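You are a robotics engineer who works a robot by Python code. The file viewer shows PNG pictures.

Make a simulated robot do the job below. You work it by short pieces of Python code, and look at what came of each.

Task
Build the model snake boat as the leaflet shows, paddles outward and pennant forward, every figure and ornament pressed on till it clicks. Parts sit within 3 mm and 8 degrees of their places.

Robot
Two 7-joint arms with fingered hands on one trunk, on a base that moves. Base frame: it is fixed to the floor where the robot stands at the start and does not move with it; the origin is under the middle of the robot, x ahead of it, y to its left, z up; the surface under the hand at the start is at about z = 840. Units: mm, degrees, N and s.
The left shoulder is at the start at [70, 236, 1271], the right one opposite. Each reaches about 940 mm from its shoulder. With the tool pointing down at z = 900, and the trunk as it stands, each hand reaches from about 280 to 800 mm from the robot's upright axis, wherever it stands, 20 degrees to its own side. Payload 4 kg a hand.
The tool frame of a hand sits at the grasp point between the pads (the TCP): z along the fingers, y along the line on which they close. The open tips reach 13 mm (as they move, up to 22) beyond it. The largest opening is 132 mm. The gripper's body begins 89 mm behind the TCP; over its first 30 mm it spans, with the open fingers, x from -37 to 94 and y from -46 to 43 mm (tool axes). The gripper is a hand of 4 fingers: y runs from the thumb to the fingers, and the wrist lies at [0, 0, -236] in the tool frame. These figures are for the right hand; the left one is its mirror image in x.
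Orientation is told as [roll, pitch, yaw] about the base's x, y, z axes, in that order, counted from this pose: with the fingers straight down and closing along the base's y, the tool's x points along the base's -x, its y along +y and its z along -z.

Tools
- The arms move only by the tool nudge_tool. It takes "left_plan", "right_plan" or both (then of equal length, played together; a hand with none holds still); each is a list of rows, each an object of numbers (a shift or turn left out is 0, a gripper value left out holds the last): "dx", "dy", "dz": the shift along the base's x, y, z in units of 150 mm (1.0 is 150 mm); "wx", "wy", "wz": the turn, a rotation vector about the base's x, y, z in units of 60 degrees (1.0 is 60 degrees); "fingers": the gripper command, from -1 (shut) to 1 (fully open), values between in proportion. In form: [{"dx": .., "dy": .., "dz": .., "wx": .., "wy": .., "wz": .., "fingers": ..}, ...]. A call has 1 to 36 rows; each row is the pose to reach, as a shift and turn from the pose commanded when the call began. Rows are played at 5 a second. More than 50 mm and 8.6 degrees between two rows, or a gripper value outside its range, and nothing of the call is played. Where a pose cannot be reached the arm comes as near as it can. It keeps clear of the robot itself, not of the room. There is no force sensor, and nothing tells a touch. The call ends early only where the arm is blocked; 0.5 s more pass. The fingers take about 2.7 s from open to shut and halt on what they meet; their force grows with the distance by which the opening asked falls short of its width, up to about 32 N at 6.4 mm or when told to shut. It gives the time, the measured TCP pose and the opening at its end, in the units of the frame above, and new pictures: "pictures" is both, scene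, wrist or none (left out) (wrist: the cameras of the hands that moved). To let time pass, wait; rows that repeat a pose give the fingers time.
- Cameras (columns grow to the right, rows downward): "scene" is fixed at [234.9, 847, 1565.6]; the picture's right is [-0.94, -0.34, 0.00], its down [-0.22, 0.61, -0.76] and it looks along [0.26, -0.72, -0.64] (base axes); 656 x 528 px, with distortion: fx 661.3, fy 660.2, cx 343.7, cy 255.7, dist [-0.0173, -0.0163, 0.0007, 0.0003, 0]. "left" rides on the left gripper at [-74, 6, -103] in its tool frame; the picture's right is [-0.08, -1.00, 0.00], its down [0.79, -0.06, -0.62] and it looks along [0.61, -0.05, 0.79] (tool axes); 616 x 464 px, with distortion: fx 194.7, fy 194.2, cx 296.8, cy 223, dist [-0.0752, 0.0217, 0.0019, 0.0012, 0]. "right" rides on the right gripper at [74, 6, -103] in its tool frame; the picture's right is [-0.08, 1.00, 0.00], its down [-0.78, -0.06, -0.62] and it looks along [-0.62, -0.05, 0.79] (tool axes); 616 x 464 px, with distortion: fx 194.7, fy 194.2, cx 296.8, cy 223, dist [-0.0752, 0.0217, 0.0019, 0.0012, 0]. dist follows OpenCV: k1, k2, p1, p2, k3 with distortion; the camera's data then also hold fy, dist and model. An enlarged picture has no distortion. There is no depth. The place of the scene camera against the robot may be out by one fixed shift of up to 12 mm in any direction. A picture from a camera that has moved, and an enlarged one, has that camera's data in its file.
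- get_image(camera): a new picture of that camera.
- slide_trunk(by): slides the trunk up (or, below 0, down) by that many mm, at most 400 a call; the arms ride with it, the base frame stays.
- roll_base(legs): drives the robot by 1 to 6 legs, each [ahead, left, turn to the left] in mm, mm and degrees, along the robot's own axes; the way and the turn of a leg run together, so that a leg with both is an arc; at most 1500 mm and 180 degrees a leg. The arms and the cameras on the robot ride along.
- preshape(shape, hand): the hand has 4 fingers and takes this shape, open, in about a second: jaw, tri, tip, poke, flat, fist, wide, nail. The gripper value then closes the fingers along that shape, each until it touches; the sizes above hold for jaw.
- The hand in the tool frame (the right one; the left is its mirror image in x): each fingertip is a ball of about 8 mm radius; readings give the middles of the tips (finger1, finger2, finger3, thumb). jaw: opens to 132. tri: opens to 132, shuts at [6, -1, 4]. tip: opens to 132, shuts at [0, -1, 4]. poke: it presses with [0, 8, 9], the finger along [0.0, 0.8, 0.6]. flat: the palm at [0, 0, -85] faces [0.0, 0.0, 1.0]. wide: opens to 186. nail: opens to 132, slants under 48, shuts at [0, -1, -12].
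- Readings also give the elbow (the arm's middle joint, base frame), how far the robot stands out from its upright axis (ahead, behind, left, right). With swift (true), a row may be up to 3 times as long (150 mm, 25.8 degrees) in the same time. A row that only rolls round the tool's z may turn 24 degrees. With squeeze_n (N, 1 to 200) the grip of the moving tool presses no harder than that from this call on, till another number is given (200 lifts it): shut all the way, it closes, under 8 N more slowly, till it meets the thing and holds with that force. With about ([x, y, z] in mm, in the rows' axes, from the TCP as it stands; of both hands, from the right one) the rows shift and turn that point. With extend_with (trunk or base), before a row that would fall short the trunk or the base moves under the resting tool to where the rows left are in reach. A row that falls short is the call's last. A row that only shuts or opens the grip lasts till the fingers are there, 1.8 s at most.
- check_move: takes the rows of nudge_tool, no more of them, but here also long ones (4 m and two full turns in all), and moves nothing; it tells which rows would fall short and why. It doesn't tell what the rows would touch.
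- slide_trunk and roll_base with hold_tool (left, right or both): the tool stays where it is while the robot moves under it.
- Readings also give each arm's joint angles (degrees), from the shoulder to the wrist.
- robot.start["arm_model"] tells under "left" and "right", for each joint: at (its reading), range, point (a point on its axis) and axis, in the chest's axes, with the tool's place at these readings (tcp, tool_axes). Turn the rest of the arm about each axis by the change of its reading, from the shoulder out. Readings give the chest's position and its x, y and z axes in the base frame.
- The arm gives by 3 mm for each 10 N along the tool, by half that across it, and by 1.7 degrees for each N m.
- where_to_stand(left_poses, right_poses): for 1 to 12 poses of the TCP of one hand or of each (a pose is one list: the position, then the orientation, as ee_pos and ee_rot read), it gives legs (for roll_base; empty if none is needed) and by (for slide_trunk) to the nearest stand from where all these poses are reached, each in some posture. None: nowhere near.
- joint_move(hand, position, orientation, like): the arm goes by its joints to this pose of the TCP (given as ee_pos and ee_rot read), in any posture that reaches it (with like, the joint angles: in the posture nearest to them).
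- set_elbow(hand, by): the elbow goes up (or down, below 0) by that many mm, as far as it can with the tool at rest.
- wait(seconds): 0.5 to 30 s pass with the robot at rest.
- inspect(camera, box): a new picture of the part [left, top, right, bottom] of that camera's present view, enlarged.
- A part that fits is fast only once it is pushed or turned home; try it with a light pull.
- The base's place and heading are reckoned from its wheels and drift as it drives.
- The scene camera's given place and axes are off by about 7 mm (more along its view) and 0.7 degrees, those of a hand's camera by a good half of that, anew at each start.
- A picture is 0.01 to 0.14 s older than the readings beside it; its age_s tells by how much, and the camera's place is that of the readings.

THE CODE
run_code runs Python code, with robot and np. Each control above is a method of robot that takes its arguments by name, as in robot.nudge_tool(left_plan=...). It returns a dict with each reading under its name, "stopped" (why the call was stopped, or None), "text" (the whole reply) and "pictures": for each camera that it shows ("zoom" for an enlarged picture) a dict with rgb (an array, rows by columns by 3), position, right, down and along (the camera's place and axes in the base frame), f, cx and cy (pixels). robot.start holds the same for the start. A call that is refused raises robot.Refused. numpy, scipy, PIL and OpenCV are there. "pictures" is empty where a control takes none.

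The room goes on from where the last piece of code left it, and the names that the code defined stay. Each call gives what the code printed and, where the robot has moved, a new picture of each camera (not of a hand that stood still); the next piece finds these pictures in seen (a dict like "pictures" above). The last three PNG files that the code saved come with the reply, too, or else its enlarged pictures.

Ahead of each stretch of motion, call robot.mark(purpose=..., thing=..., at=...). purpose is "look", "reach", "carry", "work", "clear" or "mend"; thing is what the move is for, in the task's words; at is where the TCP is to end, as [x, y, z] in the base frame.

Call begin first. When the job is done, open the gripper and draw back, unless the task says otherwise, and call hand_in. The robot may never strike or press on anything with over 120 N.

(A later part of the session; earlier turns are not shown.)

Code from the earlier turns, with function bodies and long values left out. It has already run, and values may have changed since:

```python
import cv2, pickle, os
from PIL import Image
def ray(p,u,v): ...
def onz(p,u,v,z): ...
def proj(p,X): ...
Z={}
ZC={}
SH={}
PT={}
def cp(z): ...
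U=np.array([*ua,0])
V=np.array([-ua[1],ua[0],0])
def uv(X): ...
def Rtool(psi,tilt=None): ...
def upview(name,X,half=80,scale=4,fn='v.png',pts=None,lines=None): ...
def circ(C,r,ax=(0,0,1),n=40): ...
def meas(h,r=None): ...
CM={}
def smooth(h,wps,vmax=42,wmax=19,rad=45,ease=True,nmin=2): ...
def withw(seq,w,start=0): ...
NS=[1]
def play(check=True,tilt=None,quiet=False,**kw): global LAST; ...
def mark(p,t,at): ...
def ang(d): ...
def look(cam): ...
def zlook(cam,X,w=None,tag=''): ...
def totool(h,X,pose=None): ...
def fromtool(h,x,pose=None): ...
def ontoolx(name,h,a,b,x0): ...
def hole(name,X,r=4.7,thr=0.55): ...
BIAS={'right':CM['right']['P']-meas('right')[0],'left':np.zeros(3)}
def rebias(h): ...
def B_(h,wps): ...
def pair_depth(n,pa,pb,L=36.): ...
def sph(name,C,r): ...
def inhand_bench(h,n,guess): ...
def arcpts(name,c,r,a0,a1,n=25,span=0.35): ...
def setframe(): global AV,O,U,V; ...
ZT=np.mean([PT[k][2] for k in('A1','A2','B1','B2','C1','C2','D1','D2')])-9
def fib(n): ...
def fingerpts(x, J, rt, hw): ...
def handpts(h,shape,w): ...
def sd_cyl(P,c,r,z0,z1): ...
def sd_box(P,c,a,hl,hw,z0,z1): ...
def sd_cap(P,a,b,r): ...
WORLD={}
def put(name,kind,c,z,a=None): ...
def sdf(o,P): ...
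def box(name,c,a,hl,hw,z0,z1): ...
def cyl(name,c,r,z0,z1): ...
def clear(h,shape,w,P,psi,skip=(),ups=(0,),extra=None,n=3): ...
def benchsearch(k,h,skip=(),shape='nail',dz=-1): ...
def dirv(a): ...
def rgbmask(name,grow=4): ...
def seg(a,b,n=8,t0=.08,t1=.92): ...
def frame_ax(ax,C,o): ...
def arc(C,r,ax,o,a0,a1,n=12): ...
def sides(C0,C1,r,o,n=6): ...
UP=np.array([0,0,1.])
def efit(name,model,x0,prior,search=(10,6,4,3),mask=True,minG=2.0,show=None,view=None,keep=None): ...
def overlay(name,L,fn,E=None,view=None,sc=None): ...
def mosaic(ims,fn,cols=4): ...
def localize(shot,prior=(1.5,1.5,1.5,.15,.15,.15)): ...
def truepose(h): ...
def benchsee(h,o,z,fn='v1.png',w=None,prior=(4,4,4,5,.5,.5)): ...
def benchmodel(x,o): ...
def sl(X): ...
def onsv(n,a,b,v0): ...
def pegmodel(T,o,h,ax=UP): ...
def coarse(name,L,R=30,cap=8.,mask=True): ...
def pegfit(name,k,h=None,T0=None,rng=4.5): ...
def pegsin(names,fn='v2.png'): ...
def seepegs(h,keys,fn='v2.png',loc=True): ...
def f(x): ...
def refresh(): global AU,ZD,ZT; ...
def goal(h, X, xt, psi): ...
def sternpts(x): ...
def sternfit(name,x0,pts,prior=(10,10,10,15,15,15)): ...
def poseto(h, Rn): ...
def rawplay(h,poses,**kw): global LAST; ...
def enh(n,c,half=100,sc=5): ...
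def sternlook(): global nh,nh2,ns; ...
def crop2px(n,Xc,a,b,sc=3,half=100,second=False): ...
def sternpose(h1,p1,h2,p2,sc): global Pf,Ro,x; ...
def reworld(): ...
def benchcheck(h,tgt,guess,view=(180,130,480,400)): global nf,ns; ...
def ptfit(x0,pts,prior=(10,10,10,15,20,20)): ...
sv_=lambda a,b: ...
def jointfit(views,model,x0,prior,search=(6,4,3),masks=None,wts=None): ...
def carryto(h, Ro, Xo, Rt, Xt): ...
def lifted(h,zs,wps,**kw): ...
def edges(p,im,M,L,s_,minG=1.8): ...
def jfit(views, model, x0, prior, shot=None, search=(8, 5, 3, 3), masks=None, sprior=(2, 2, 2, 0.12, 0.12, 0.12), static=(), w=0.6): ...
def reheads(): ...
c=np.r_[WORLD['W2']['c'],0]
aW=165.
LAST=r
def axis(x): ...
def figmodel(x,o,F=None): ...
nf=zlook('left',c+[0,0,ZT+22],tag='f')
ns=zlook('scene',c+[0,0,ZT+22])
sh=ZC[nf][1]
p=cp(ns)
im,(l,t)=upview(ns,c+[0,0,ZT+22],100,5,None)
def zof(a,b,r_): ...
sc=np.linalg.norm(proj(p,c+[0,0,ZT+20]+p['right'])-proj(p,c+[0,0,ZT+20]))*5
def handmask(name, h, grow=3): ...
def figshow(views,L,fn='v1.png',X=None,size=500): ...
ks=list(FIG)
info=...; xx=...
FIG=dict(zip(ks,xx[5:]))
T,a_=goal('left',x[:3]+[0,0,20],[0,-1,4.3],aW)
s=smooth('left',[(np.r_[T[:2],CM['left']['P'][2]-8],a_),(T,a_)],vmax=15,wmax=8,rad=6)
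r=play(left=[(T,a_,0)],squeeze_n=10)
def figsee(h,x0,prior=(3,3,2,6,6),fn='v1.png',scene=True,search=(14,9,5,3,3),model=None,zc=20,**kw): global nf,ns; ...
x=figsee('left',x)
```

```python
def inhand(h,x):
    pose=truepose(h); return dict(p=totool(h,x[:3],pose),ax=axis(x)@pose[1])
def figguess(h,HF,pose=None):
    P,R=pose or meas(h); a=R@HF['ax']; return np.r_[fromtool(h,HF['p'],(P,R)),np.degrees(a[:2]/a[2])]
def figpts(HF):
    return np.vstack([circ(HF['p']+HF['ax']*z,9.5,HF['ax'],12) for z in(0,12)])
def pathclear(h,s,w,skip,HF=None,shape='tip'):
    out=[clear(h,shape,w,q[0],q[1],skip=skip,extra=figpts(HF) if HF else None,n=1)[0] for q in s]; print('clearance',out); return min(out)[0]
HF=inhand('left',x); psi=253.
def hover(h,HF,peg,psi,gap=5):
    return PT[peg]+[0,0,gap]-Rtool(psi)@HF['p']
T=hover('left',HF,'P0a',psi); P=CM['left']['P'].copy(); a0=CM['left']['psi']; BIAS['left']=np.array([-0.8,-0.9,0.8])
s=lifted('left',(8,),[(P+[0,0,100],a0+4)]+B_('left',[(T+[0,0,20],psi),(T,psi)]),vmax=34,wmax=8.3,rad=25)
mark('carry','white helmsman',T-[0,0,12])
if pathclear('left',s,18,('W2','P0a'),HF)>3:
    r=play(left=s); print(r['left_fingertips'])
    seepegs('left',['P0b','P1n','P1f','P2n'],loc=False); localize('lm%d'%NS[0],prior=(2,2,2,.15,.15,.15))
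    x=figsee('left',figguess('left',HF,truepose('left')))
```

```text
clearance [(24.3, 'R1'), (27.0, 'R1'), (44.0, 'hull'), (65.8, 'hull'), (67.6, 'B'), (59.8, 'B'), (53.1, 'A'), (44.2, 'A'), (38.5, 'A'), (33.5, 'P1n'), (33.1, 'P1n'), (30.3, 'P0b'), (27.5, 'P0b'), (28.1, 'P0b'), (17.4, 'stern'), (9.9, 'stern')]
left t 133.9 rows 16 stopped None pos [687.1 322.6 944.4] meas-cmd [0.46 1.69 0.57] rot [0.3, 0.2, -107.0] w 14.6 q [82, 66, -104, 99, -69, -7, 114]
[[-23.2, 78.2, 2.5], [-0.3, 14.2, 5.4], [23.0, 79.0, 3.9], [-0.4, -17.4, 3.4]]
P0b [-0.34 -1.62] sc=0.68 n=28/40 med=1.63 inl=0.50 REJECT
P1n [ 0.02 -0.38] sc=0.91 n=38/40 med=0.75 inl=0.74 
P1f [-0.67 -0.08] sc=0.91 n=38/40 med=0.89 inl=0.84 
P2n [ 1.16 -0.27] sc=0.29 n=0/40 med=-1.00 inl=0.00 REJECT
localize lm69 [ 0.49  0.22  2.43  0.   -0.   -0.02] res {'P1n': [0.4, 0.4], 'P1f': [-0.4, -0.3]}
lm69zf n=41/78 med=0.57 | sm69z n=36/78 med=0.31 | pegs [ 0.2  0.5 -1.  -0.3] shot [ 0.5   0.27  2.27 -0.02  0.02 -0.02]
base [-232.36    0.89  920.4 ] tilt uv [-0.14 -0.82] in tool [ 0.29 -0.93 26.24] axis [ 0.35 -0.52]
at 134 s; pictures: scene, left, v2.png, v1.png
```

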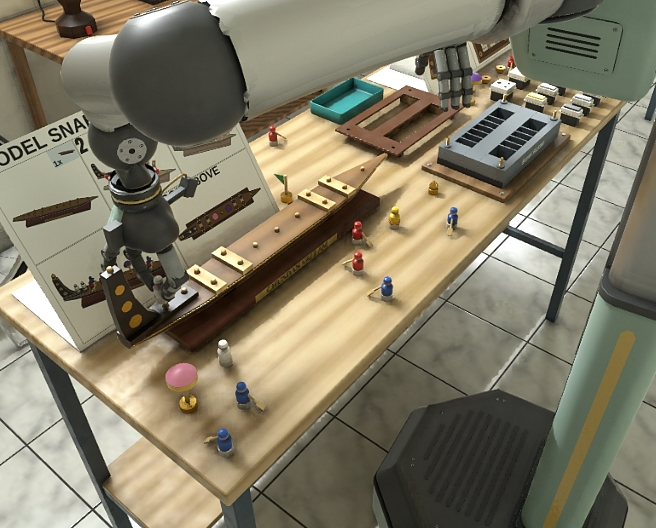

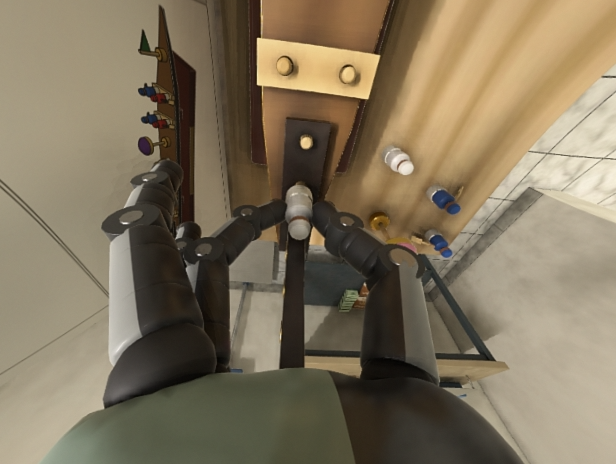

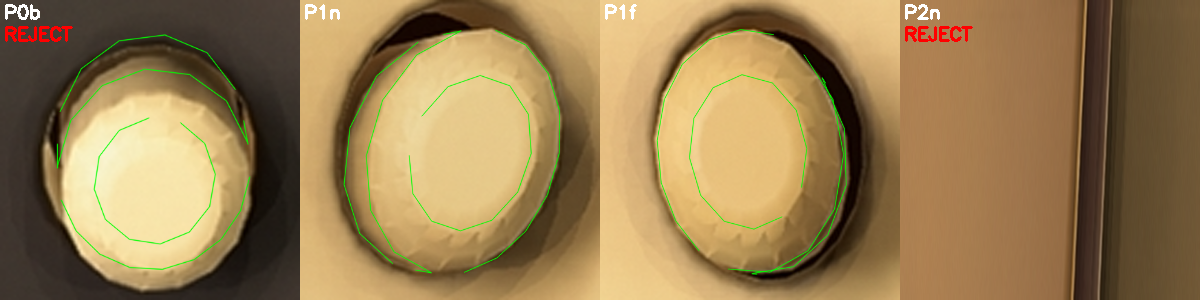

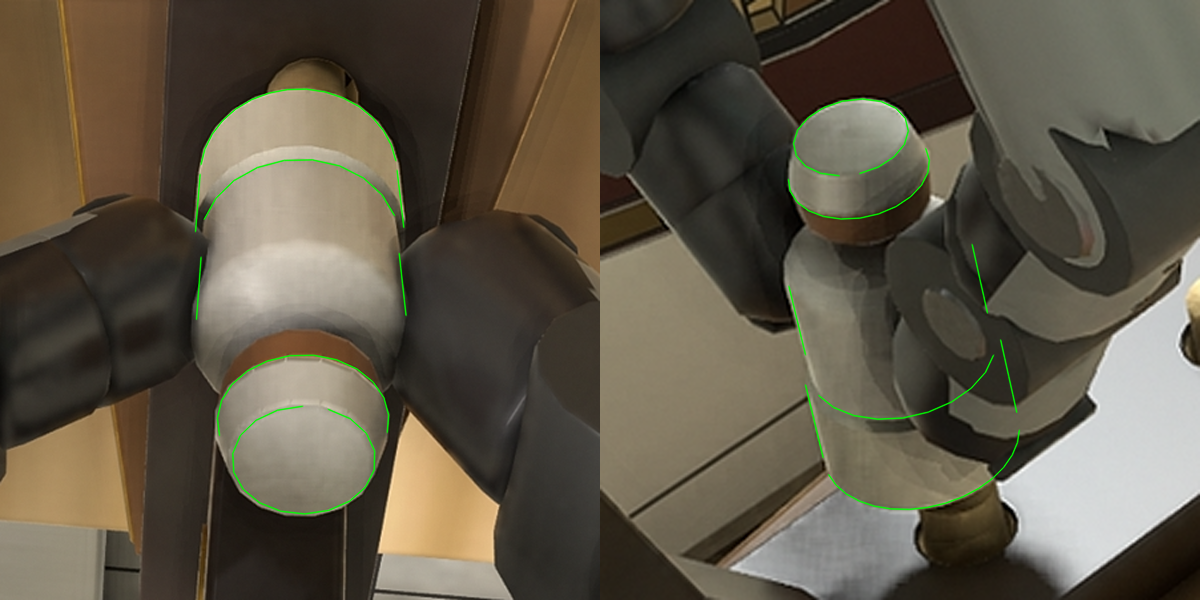

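```python
INHOLE={'P0a','P0b','P1n','P1f','P2n','P2f','P3n','P3f','P4n','P4f'}
def pegmodel2(T,o,k,ax=UP):
    d=o-T; steep=d@ax/np.linalg.norm(d)
    L=[arc(T,2.5,ax,o,0,345,24),arc(T-ax*1.5,4,ax,o,-85,85,14)]
    if steep>0.75: L.append(arc(T-ax*1.5,4,ax,o,95,265,14))
    else: L+=[arc(T-ax*1.5,4,ax,o,95,125,3),arc(T-ax*1.5,4,ax,o,235,265,3)]
    if steep<0.93: L+=sides(T-ax*1.7,T-ax*6,4,o,4)
    if k not in INHOLE: L.append(arc(T-ax*7,4,ax,o,-70,70,6))
    return L
def pegfit(name,k,h=None,T0=None,rng=4.5):
    T=PT[k] if T0 is None else T0; p=cp(name); o=p['position']
    sc=np.linalg.norm(proj(p,T+p['right'])-proj(p,T)); R=int(min(rng*sc,60)); d=np.arange(-R,R+1)
    im=cv2.GaussianBlur(np.log(Z[name]['rgb'].astype(np.float32).mean(2)+8),(0,0),1.2); gx=cv2.Sobel(im,-1,1,0)/8; gy=cv2.Sobel(im,-1,0,1)/8; Hh,W=im.shape
    L=pegmodel2(T,o,k); S_=np.zeros((len(d),len(d))); cc=proj(p,T-[0,0,1]); N=0
    for j,l in enumerate(L):
        q=proj(p,l); tg=np.gradient(q,axis=0); nr=np.c_[-tg[:,1],tg[:,0]]; nr/=np.linalg.norm(nr,axis=1)[:,None]+1e-9; nr*=np.sign(((cc-q)*nr).sum(1))[:,None]
        for a,n_ in zip(q,nr):
            ix=np.ix_(np.clip(int(round(a[1]))+d,0,Hh-1),np.clip(int(round(a[0]))+d,0,W-1)); gn=gx[ix]*n_[0]+gy[ix]*n_[1]; gt=abs(-gx[ix]*n_[1]+gy[ix]*n_[0])
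            g=(np.maximum(gn,-.4*gn) if j<2 else abs(gn))-gt; S_+=np.tanh(np.maximum(g,0)/.012); N+=1
    S_*=np.exp(-.5*(d[:,None]**2+d[None]**2)/(2.5*R)**2); j,i=np.unravel_index(S_.argmax(),S_.shape); score=S_.max()/N
    T1=onz(p,*(proj(p,T)+[d[i],d[j]]),T[2])
    x,info=efit(name,lambda x,o:pegmodel2(np.r_[x,T[2]],o,k),T1[:2],np.array([4.,4.]),search=(3,2.5,2.5),minG=.7,mask=False)
    X=np.r_[x,T[2]]; px=proj(p,X); L=pegmodel2(X,o,k); q=proj(p,np.vstack(L)); c=(q.min(0)+q.max(0))/2; hw=max((q.max(0)-q.min(0)).max()/2+12,25)
    try: im=cv2.resize(overlay(name,L,None,view=(c[0]-hw,c[1]-hw,c[0]+hw,c[1]+hw),sc=4),(300,300))
    except Exception: im=np.zeros((300,300,3),np.uint8)
    cv2.putText(im,k,(4,18),0,.6,(255,255,255),2)
    return X,px,'sc=%.2f '%score+info,im
def handballs(h,pose,tips):
    out=[]; tips=np.array(tips,float); base=[(t[0],31,-92) for t in tips[:3]]+[(0,-31,-92)]
    for i,t in enumerate(tips):
        x,y,z=t
        if i<3 and y>60: J=[t,t+(np.array(base[i])-t)*.21,t+(np.array(base[i])-t)*.53,base[i]]
        elif i<3: J=[t,(x,y+15,z-18),(x,y*.6+33,-46),base[i]]
        else: J=[t,(x,y-8,z-21.5),(x,y*.6-33.5,-46),base[i]]
        rt=7.8 if i<3 else 10; rr=[rt,rt+3.5,rt+4.5,rt+4.5]; J=np.array(J,float)
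        for a in range(3):
            for f in np.linspace(0,1,7): out.append((fromtool(h,J[a]*(1-f)+J[a+1]*f,pose),rr[a]*(1-f)+rr[a+1]*f))
    return out
def geomask(name,h,X):
    p=cp(name); M=np.zeros(Z[name]['rgb'].shape[:2],np.uint8); o=p['position']; D=np.linalg.norm(X-o)
    for C,r in handballs(h,truepose(h),LAST[h+'_fingertips']):
        if np.linalg.norm(C-o)<D+3 and (C-o)@p['along']>r+5:
            q=proj(p,sph(name,C,r+.4)); 
            if np.abs(q).max()<5000: cv2.fillConvexPoly(M,np.round(q).astype(np.int32),1)
    return M>0
sh=ZC[nf][1]; SH.pop(sh,None)
pegsin([(sh+'z'+k,k) for k in('P0b','P1n','P1f')],'v2.png'); localize(sh,prior=(2,2,2,.15,.15,.15))
def figsee(h,x0,prior=(3,3,2,6,6),fn='v1.png',scene=True,search=(14,9,5,3,3),model=None,zc=20,new=True,**kw):
    global nf,ns
    model=model or figmodel
    if new: nf=zlook(h,x0[:3]+[0,0,zc],tag='f'); ns=zlook('scene',x0[:3]+[0,0,zc])
    sh=ZC[nf][1]; vs=[nf,ns] if scene else [nf]
    x,info=jfit(vs,model,x0,np.array(prior,float),shot=sh,search=search,masks={v:geomask(v,h,x0[:3]+[0,0,zc]) for v in vs},**kw); print(info)
    figshow([nf,ns],lambda o:model(x,o),fn,size=600); pose=truepose(h)
    print('base',uv(x[:3]),'tilt uv',np.degrees([axis(x)@U,axis(x)@V]),'in tool',totool(h,x[:3],pose),'axis',np.degrees((axis(x)@pose[1])[:2]))
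    return x
x=figsee('left',figguess('left',HF,truepose('left')),new=False)
xh=figsee('left',figguess('left',HF,truepose('left')),new=False,scene=False,fn='v3.png')
```

```text
P0b [-0.29 -0.72] sc=0.79 n=49/52 med=0.87 inl=0.84 
P1n [ 0.01 -0.31] sc=0.78 n=46/52 med=0.92 inl=0.76 
P1f [-0.71 -0.06] sc=0.79 n=49/52 med=0.83 inl=0.78 
localize lm69 [ 0.42  0.2   1.92 -0.   -0.    0.05] res {'P0b': [1.3, -0.5], 'P1n': [0.5, 0.6], 'P1f': [-1.7, -0.1]}
lm69zf n=65/78 med=0.72 | sm69z n=48/78 med=0.37 | pegs [ 1.5 -0.   0.2 -0.1 -2.5 -0.2] shot [ 1.24  0.27  1.68 -0.02  0.37 -0.04]
base [-232.14    0.92  920.11] tilt uv [-0.22 -0.36] in tool [ 0.1  -0.9  25.84] axis [ 0.3 -0.4]
lm69zf n=66/78 med=0.57 | pegs [ 0.5  0.  -0.2  0.2 -3.2 -0.3] shot [ 0.29  0.22  1.65  0.01 -0.01  0.  ]
base [-231.44    0.77  921.59] tilt uv [ 0.55 -0.52] in tool [-0.57 -0.9  24.45] axis [-0.33 -0.23]
at 134 s; pictures: v2.png, v1.png, v3.png
```

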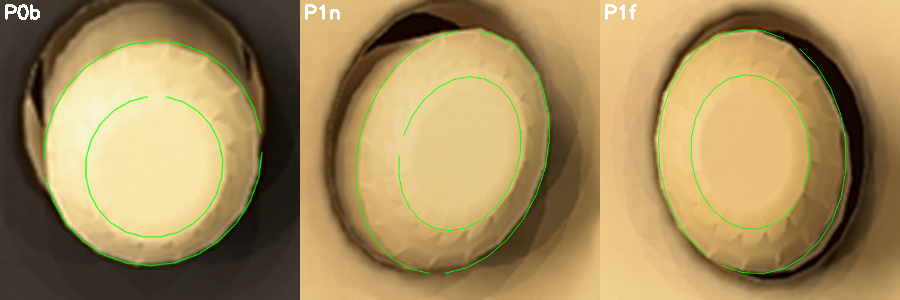

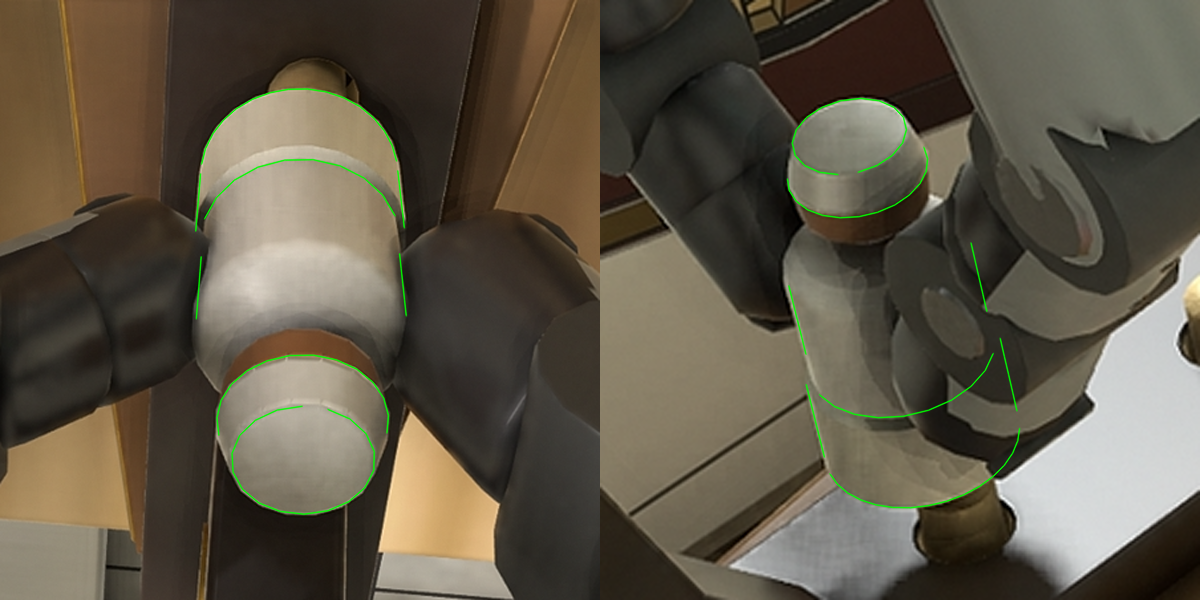

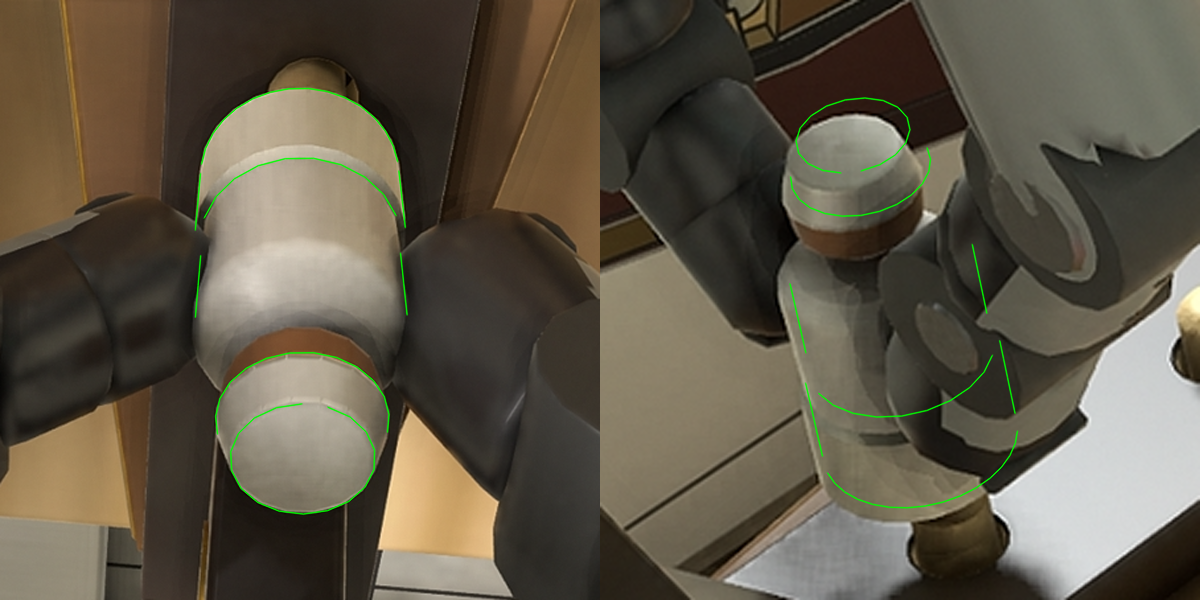

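```python
import inspect as _i, time
a=robot.get_image(camera='scene')['pictures']['scene']['rgb']; b=robot.get_image(camera='left')['pictures']['left']['rgb']
Image.fromarray(a).resize((1312,1056),Image.LANCZOS).save('v1.png'); Image.fromarray(b).resize((1232,928),Image.LANCZOS).save('v2.png')
figshow([nf,ns],lambda o:figmodel(x,o),'v3.png',size=600)
print({k:(v['kind'],np.round(uv(np.r_[v['c'],0])[:2]).tolist() if 'c' in v else None) for k,v in WORLD.items()})
```

```text
{'W1': ('fig', [-215.0, -95.0]), 'W2': ('fig', [-90.0, -110.0]), 'Y': ('fig', [191.0, -103.0]), 'Bl1': ('fig', [-251.0, -166.0]), 'Bl2': ('fig', [-316.0, -200.0]), 'Bl3': ('fig', [33.0, -197.0]), 'Bl4': ('fig', [253.0, -183.0]), 'R1': ('fig', [53.0, -126.0]), 'R2': ('fig', [115.0, -78.0]), 'R3': ('fig', [263.0, 259.0]), 'R4': ('fig', [899.0, 35.0]), 'A': ('bench', [-155.0, -0.0]), 'B': ('bench', [-100.0, 0.0]), 'C': ('bench', [155.0, 0.0]), 'D': ('bench', [100.0, 0.0]), 'Fin': ('fin', [322.0, -100.0]), 'pink': ('umb', [-300.0, -112.0]), 'purple': ('umb', [679.0, 26.0]), 'pen': ('pen', [132.0, 101.0]), 'stern': ('stern', [-230.0, 0.0]), 'leaf': ('leaf', [1.0, 0.0]), 'plinth': ('box', [-0.0, 0.0]), 'hull': ('box', [-0.0, 0.0]), 'hull2': ('box', [1.0, 0.0]), 'hull3': ('box', [1.0, 0.0]), 'Ppen': ('cyl', [230.0, -0.0]), 'P4f': ('cyl', [155.0, 18.0]), 'P4n': ('cyl', [155.0, -18.0]), 'P3f': ('cyl', [100.0, 18.0]), 'P3n': ('cyl', [100.0, -18.0]), 'Ppur': ('cyl', [50.0, 0.0]), 'Pyel': ('cyl', [-0.0, -0.0]), 'Ppink': ('cyl', [-50.0, -0.0]), 'P2f': ('cyl', [-100.0, 18.0]), 'P2n': ('cyl', [-100.0, -18.0]), 'P1f': ('cyl', [-155.0, 18.0]), 'P1n': ('cyl', [-155.0, -18.0]), 'P0b': ('cyl', [-195.0, -0.0]), 'P0a': ('cyl', [-230.0, -0.0]), 'swplate': ('box', [506.0, -124.0]), 'swbox': ('box', [506.0, -124.0]), 'frame':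 ('box', [491.0, 89.0])}
at 134 s; pictures: v1.png, v2.png, v3.png
```

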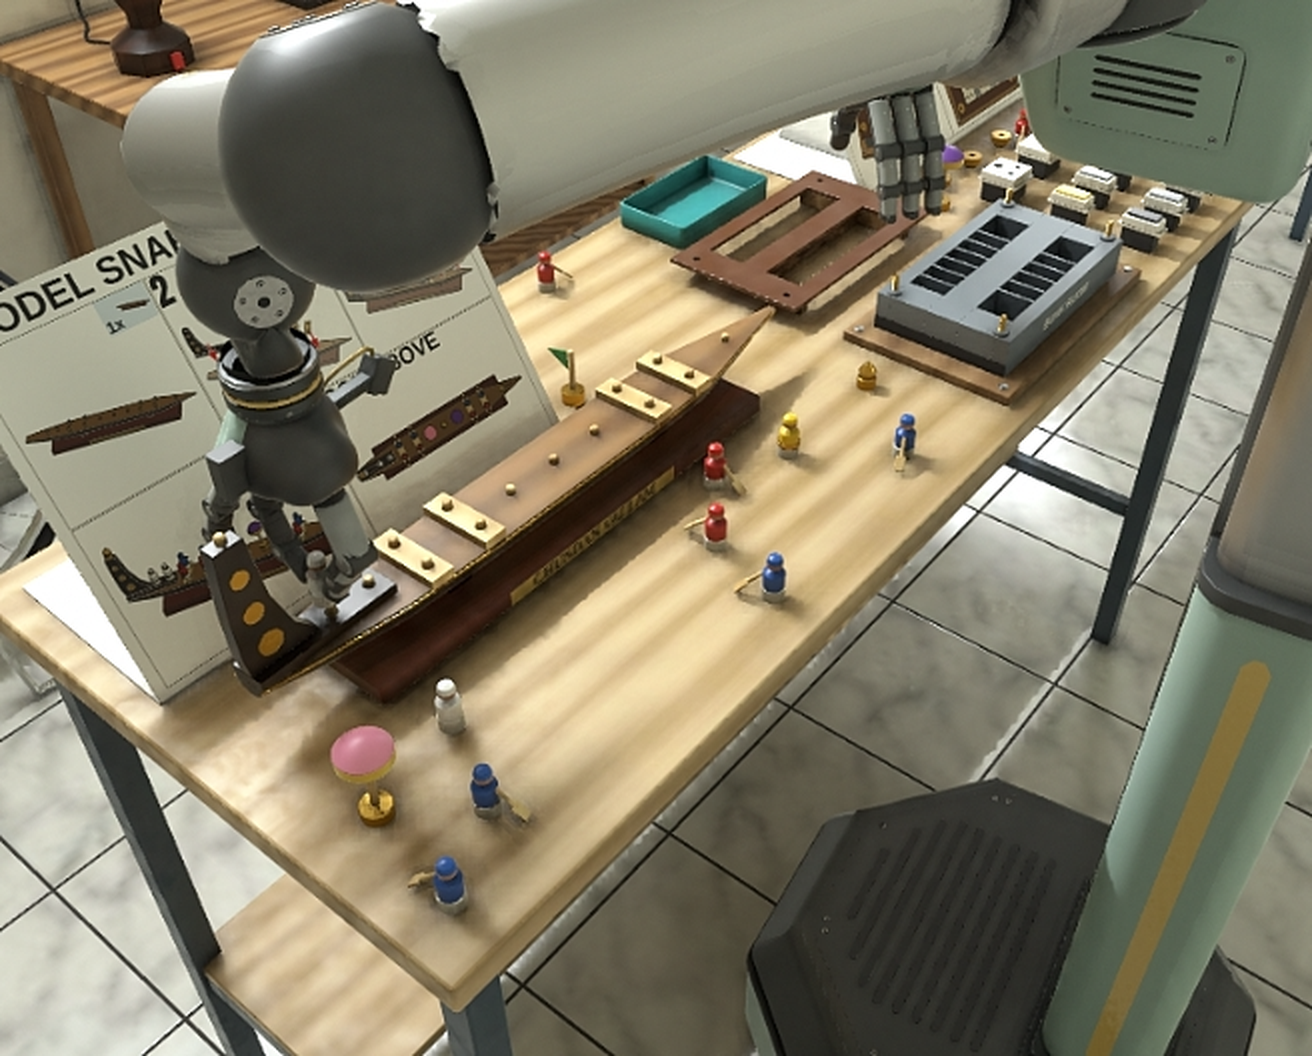

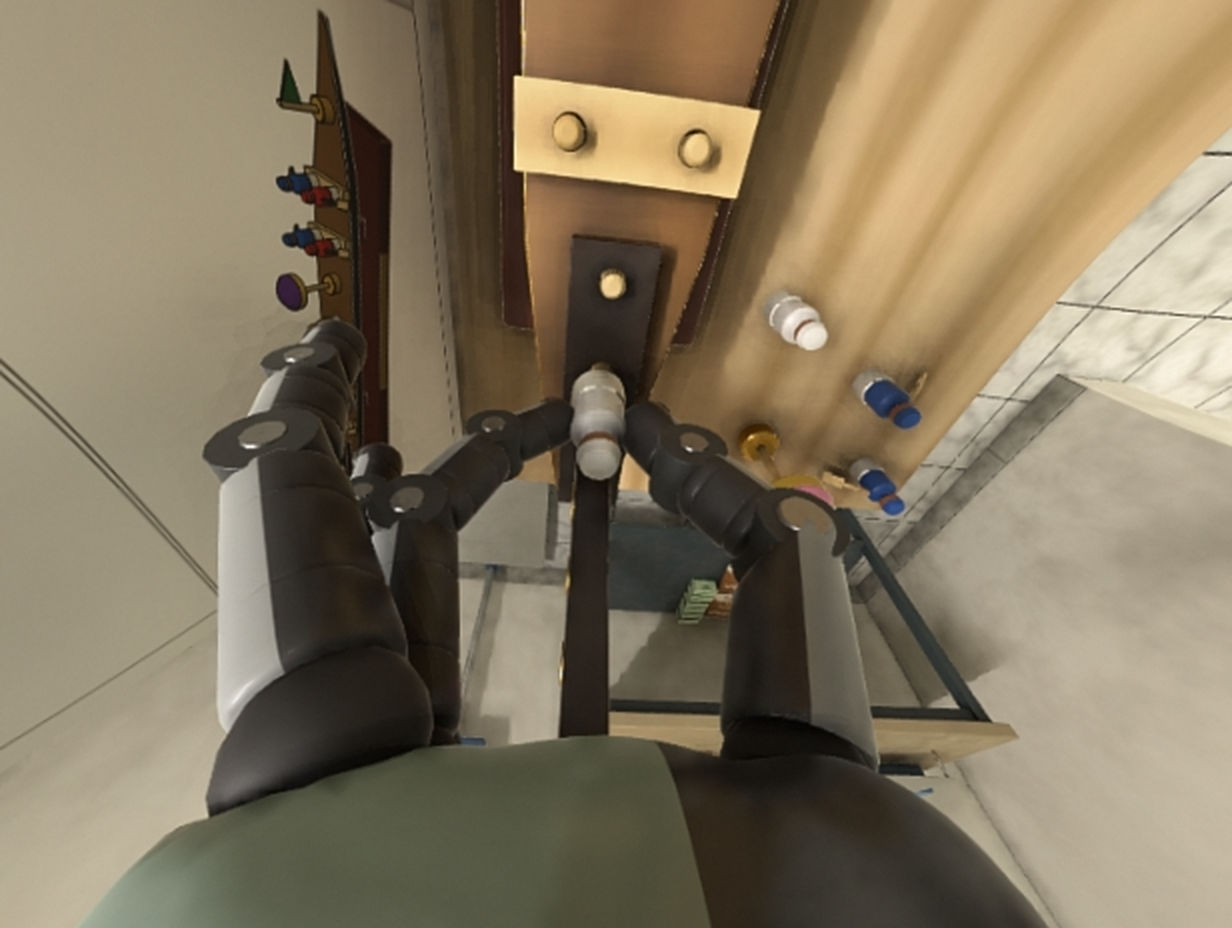

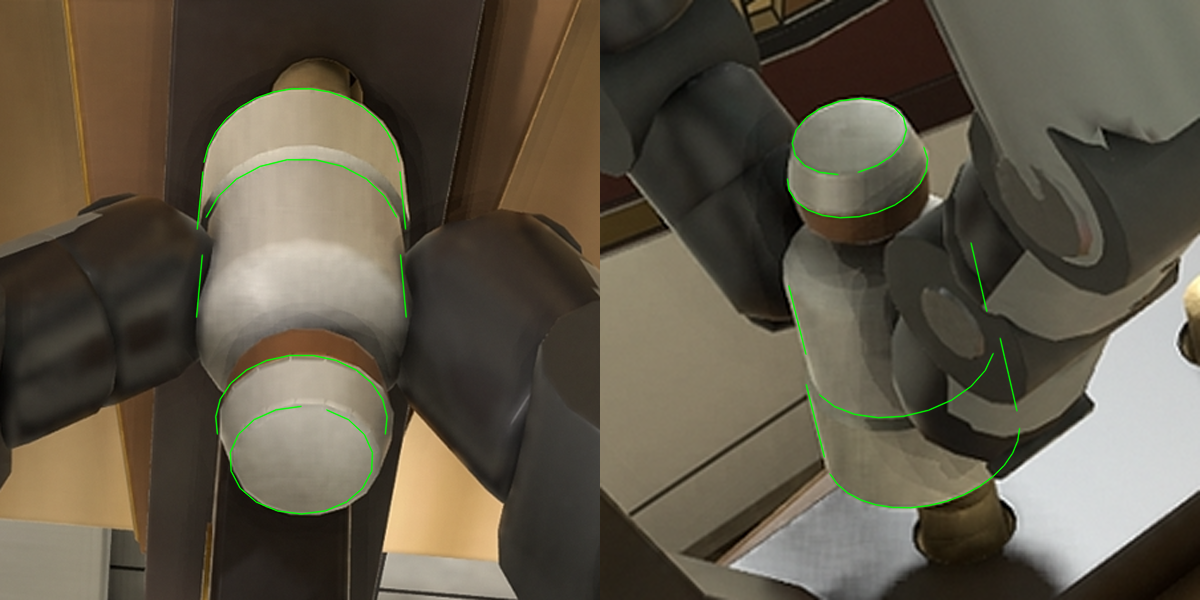

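```python
mark('carry','white helmsman',CM['left']['P']+1.9*U-0.9*V+[0,0,-13])
P=CM['left']['P']+1.9*U-0.9*V
play(left=[(P+[0,0,-1.5],253.2),(P+[0,0,-3.8],253.2)])
x=figsee('left',x+np.r_[1.9*U-0.9*V+[0,0,-3.8],0,0],prior=(2,2,1.5,3,3),search=(9,5,3,3))
print(uv(PT['P0a']))
```

```text
left t 134.7 rows 2 stopped None pos [684.9 320.  941.1] meas-cmd [-0.27  0.6   1.07] rot [0.3, 0.2, -107.1] w 14.6 q [81, 66, -104, 99, -68, -7, 115]
lm70zf n=64/78 med=0.54 | sm70z n=52/78 med=0.40 shot [ 0.58  0.7  -1.01 -0.04  0.01 -0.  ]
base [-230.      0.17  916.53] tilt uv [ 0.23 -0.29] in tool [ 0.71 -0.34 23.5 ] axis [-0.06  0.01]
[-230.04   -0.04  914.79]
at 135 s; pictures: scene, left, v1.png
```

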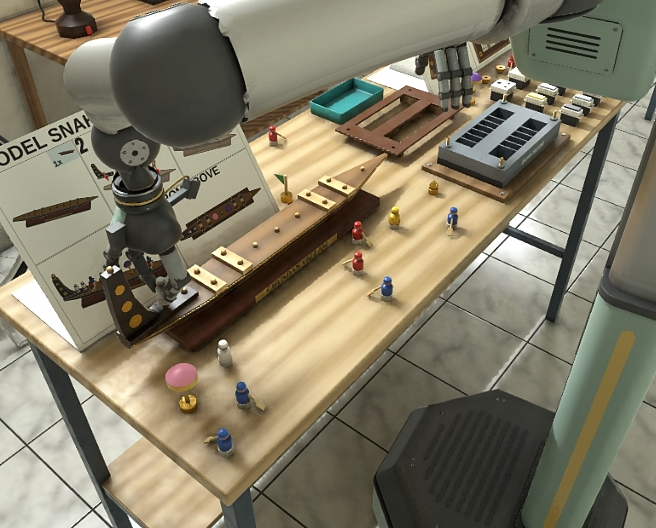

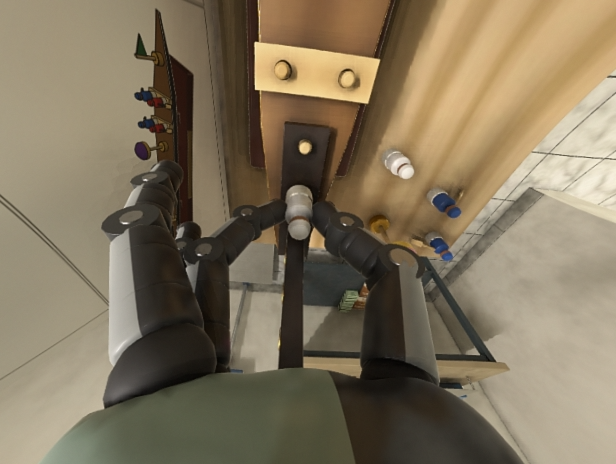

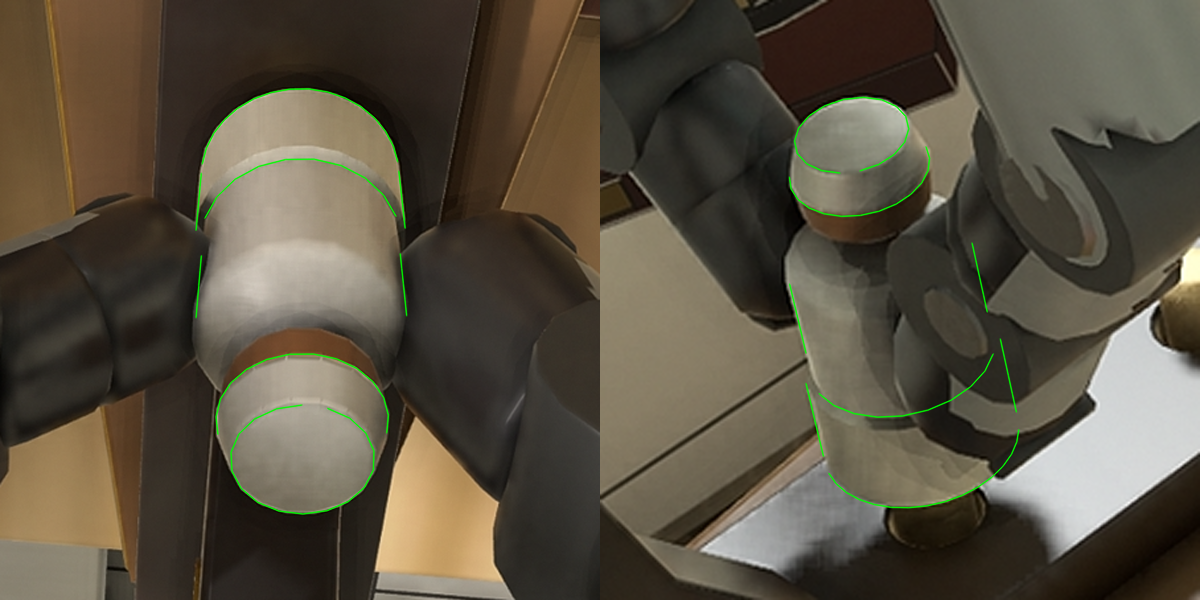

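```python
P=CM['left']['P']-0.15*V
mark('carry','white helmsman',P+[0,0,-9.5])
play(left=[(P+[0,0,-z],253.2) for z in(2.5,5,7.5,9.5)])
x=figsee('left',x+np.r_[0,0,-7.5,0,0],prior=(2,2,3,3,3),search=(14,9,5,3,3))
print(LAST['left_fingertips'])
```

```text
left t 135.9 rows 4 stopped None pos [686.3 321.1 931.3] meas-cmd [1.27 1.65 0.77] rot [-0.1, -0.2, -106.8] w 14.6 q [80, 66, -104, 98, -68, -7, 114]
lm71zf n=58/78 med=0.44 | sm71z n=47/78 med=0.38 shot [ 0.59 -0.15  0.1  -0.05  0.01 -0.  ]
base [-230.53    0.31  908.16] tilt uv [ 0.1 -0.1] in tool [ 0.76 -1.29 23.17] axis [-0.34 -0.2 ]
[[-23.2, 78.2, 2.5], [-0.3, 14.2, 5.4], [23.0, 79.0, 3.9], [0.5, -15.9, 3.7]]
at 136 s; pictures: scene, left, v1.png
```

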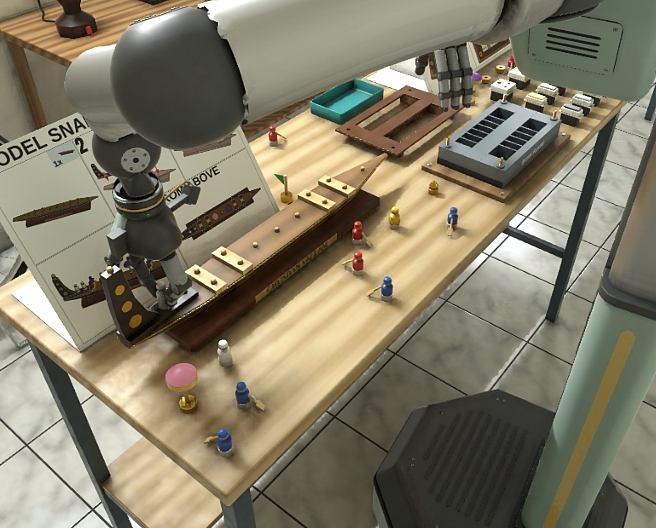

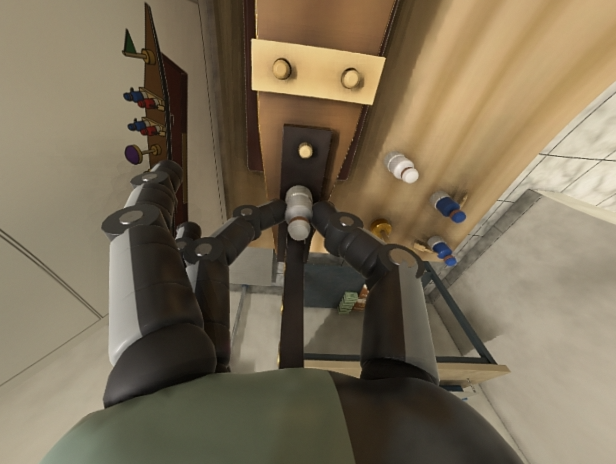

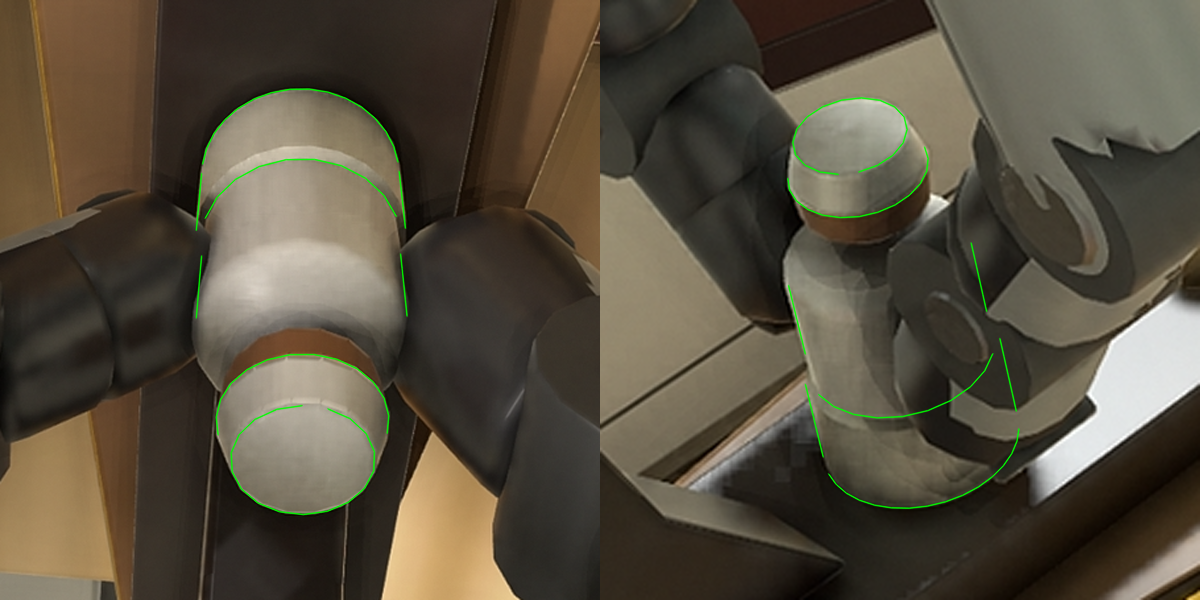

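```python
P=CM['left']['P'].copy(); Pseat=P.copy()
mark('work','white helmsman',P+[0,0,-4.5])
play(left=[(P+[0,0,-z],253.2) for z in(2,3.5,4.5)])
x=figsee('left',x+np.r_[0,0,-.5,0,0],prior=(2,2,3,3,3),search=(9,5,3,3))
print(LAST['left_fingertips'])
```

```text
left t 136.7 rows 3 stopped None pos [686.4 320.7 929. ] meas-cmd [1.37 1.25 2.97] rot [0.0, -0.1, -106.8] w 14.9 q [80, 66, -104, 97, -67, -7, 114]
lm72zf n=62/78 med=0.43 | sm72z n=47/78 med=0.34 shot [ 0.05  0.56 -0.63 -0.06  0.03  0.  ]
base [-230.4     0.54  907.95] tilt uv [ 0.15 -0.1 ] in tool [ 0.44 -0.55 20.33] axis [-0.31 -0.12]
[[-23.2, 78.2, 2.5], [0.2, 14.2, 3.6], [23.0, 79.0, 3.9], [0.5, -15.9, 3.7]]
at 137 s; pictures: scene, v1.png
```

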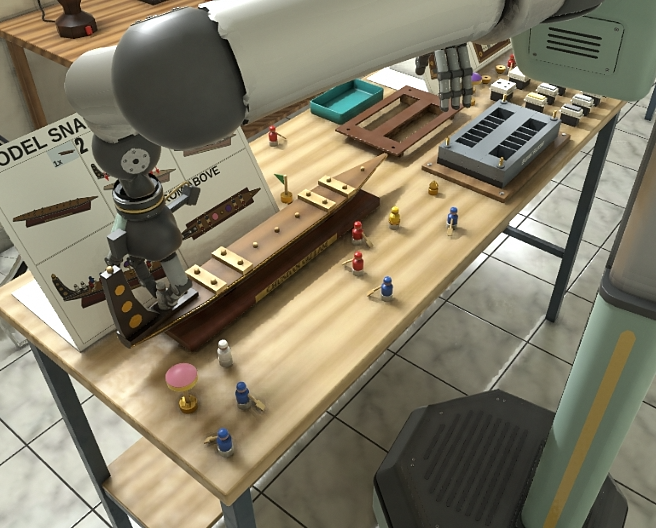

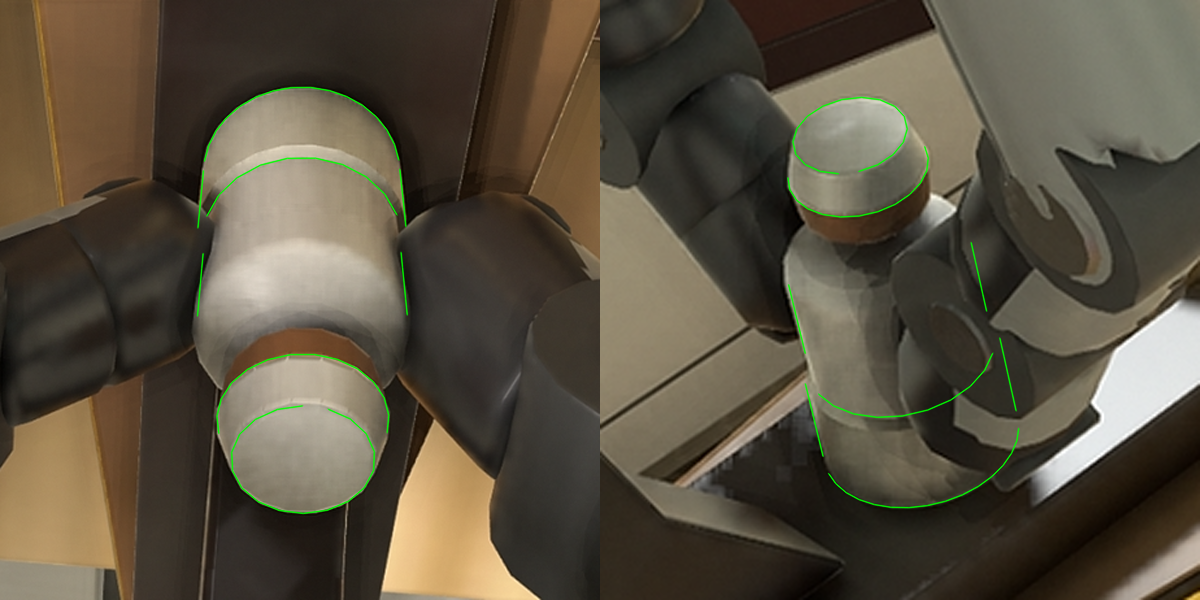

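```python
mark('work','white helmsman',Pseat+[0,0,4.5])
play(left=[(Pseat+[0,0,z],253.2) for z in(-2,0.5,2.5,4.5)],squeeze_n=2.5)
x=figsee('left',x+np.r_[0,0,1,0,0],prior=(2,2,3,3,3),search=(14,9,5,3,3))
print(LAST['left_fingertips'])
```

```text
left t 138.0 rows 4 stopped None pos [685.4 321.6 934.3] meas-cmd [ 0.37  2.15 -0.73] rot [-0.2, -0.2, -106.9] w 13.7 q [81, 66, -105, 98, -67, -7, 114]
lm73zf n=66/78 med=0.50 | sm73z n=49/78 med=0.35 shot [-0.29  0.03 -0.26 -0.07  0.04  0.  ]
base [-230.29    0.53  907.84] tilt uv [0.02 0.02] in tool [ 0.45  0.93 26.11] axis [-0.29 -0.19]
[[-22.9, 89.4, -1.8], [0.3, 14.6, 5.6], [23.3, 89.1, -1.8], [0.3, -17.2, 3.3]]
at 138 s; pictures: scene, left, v1.png
```

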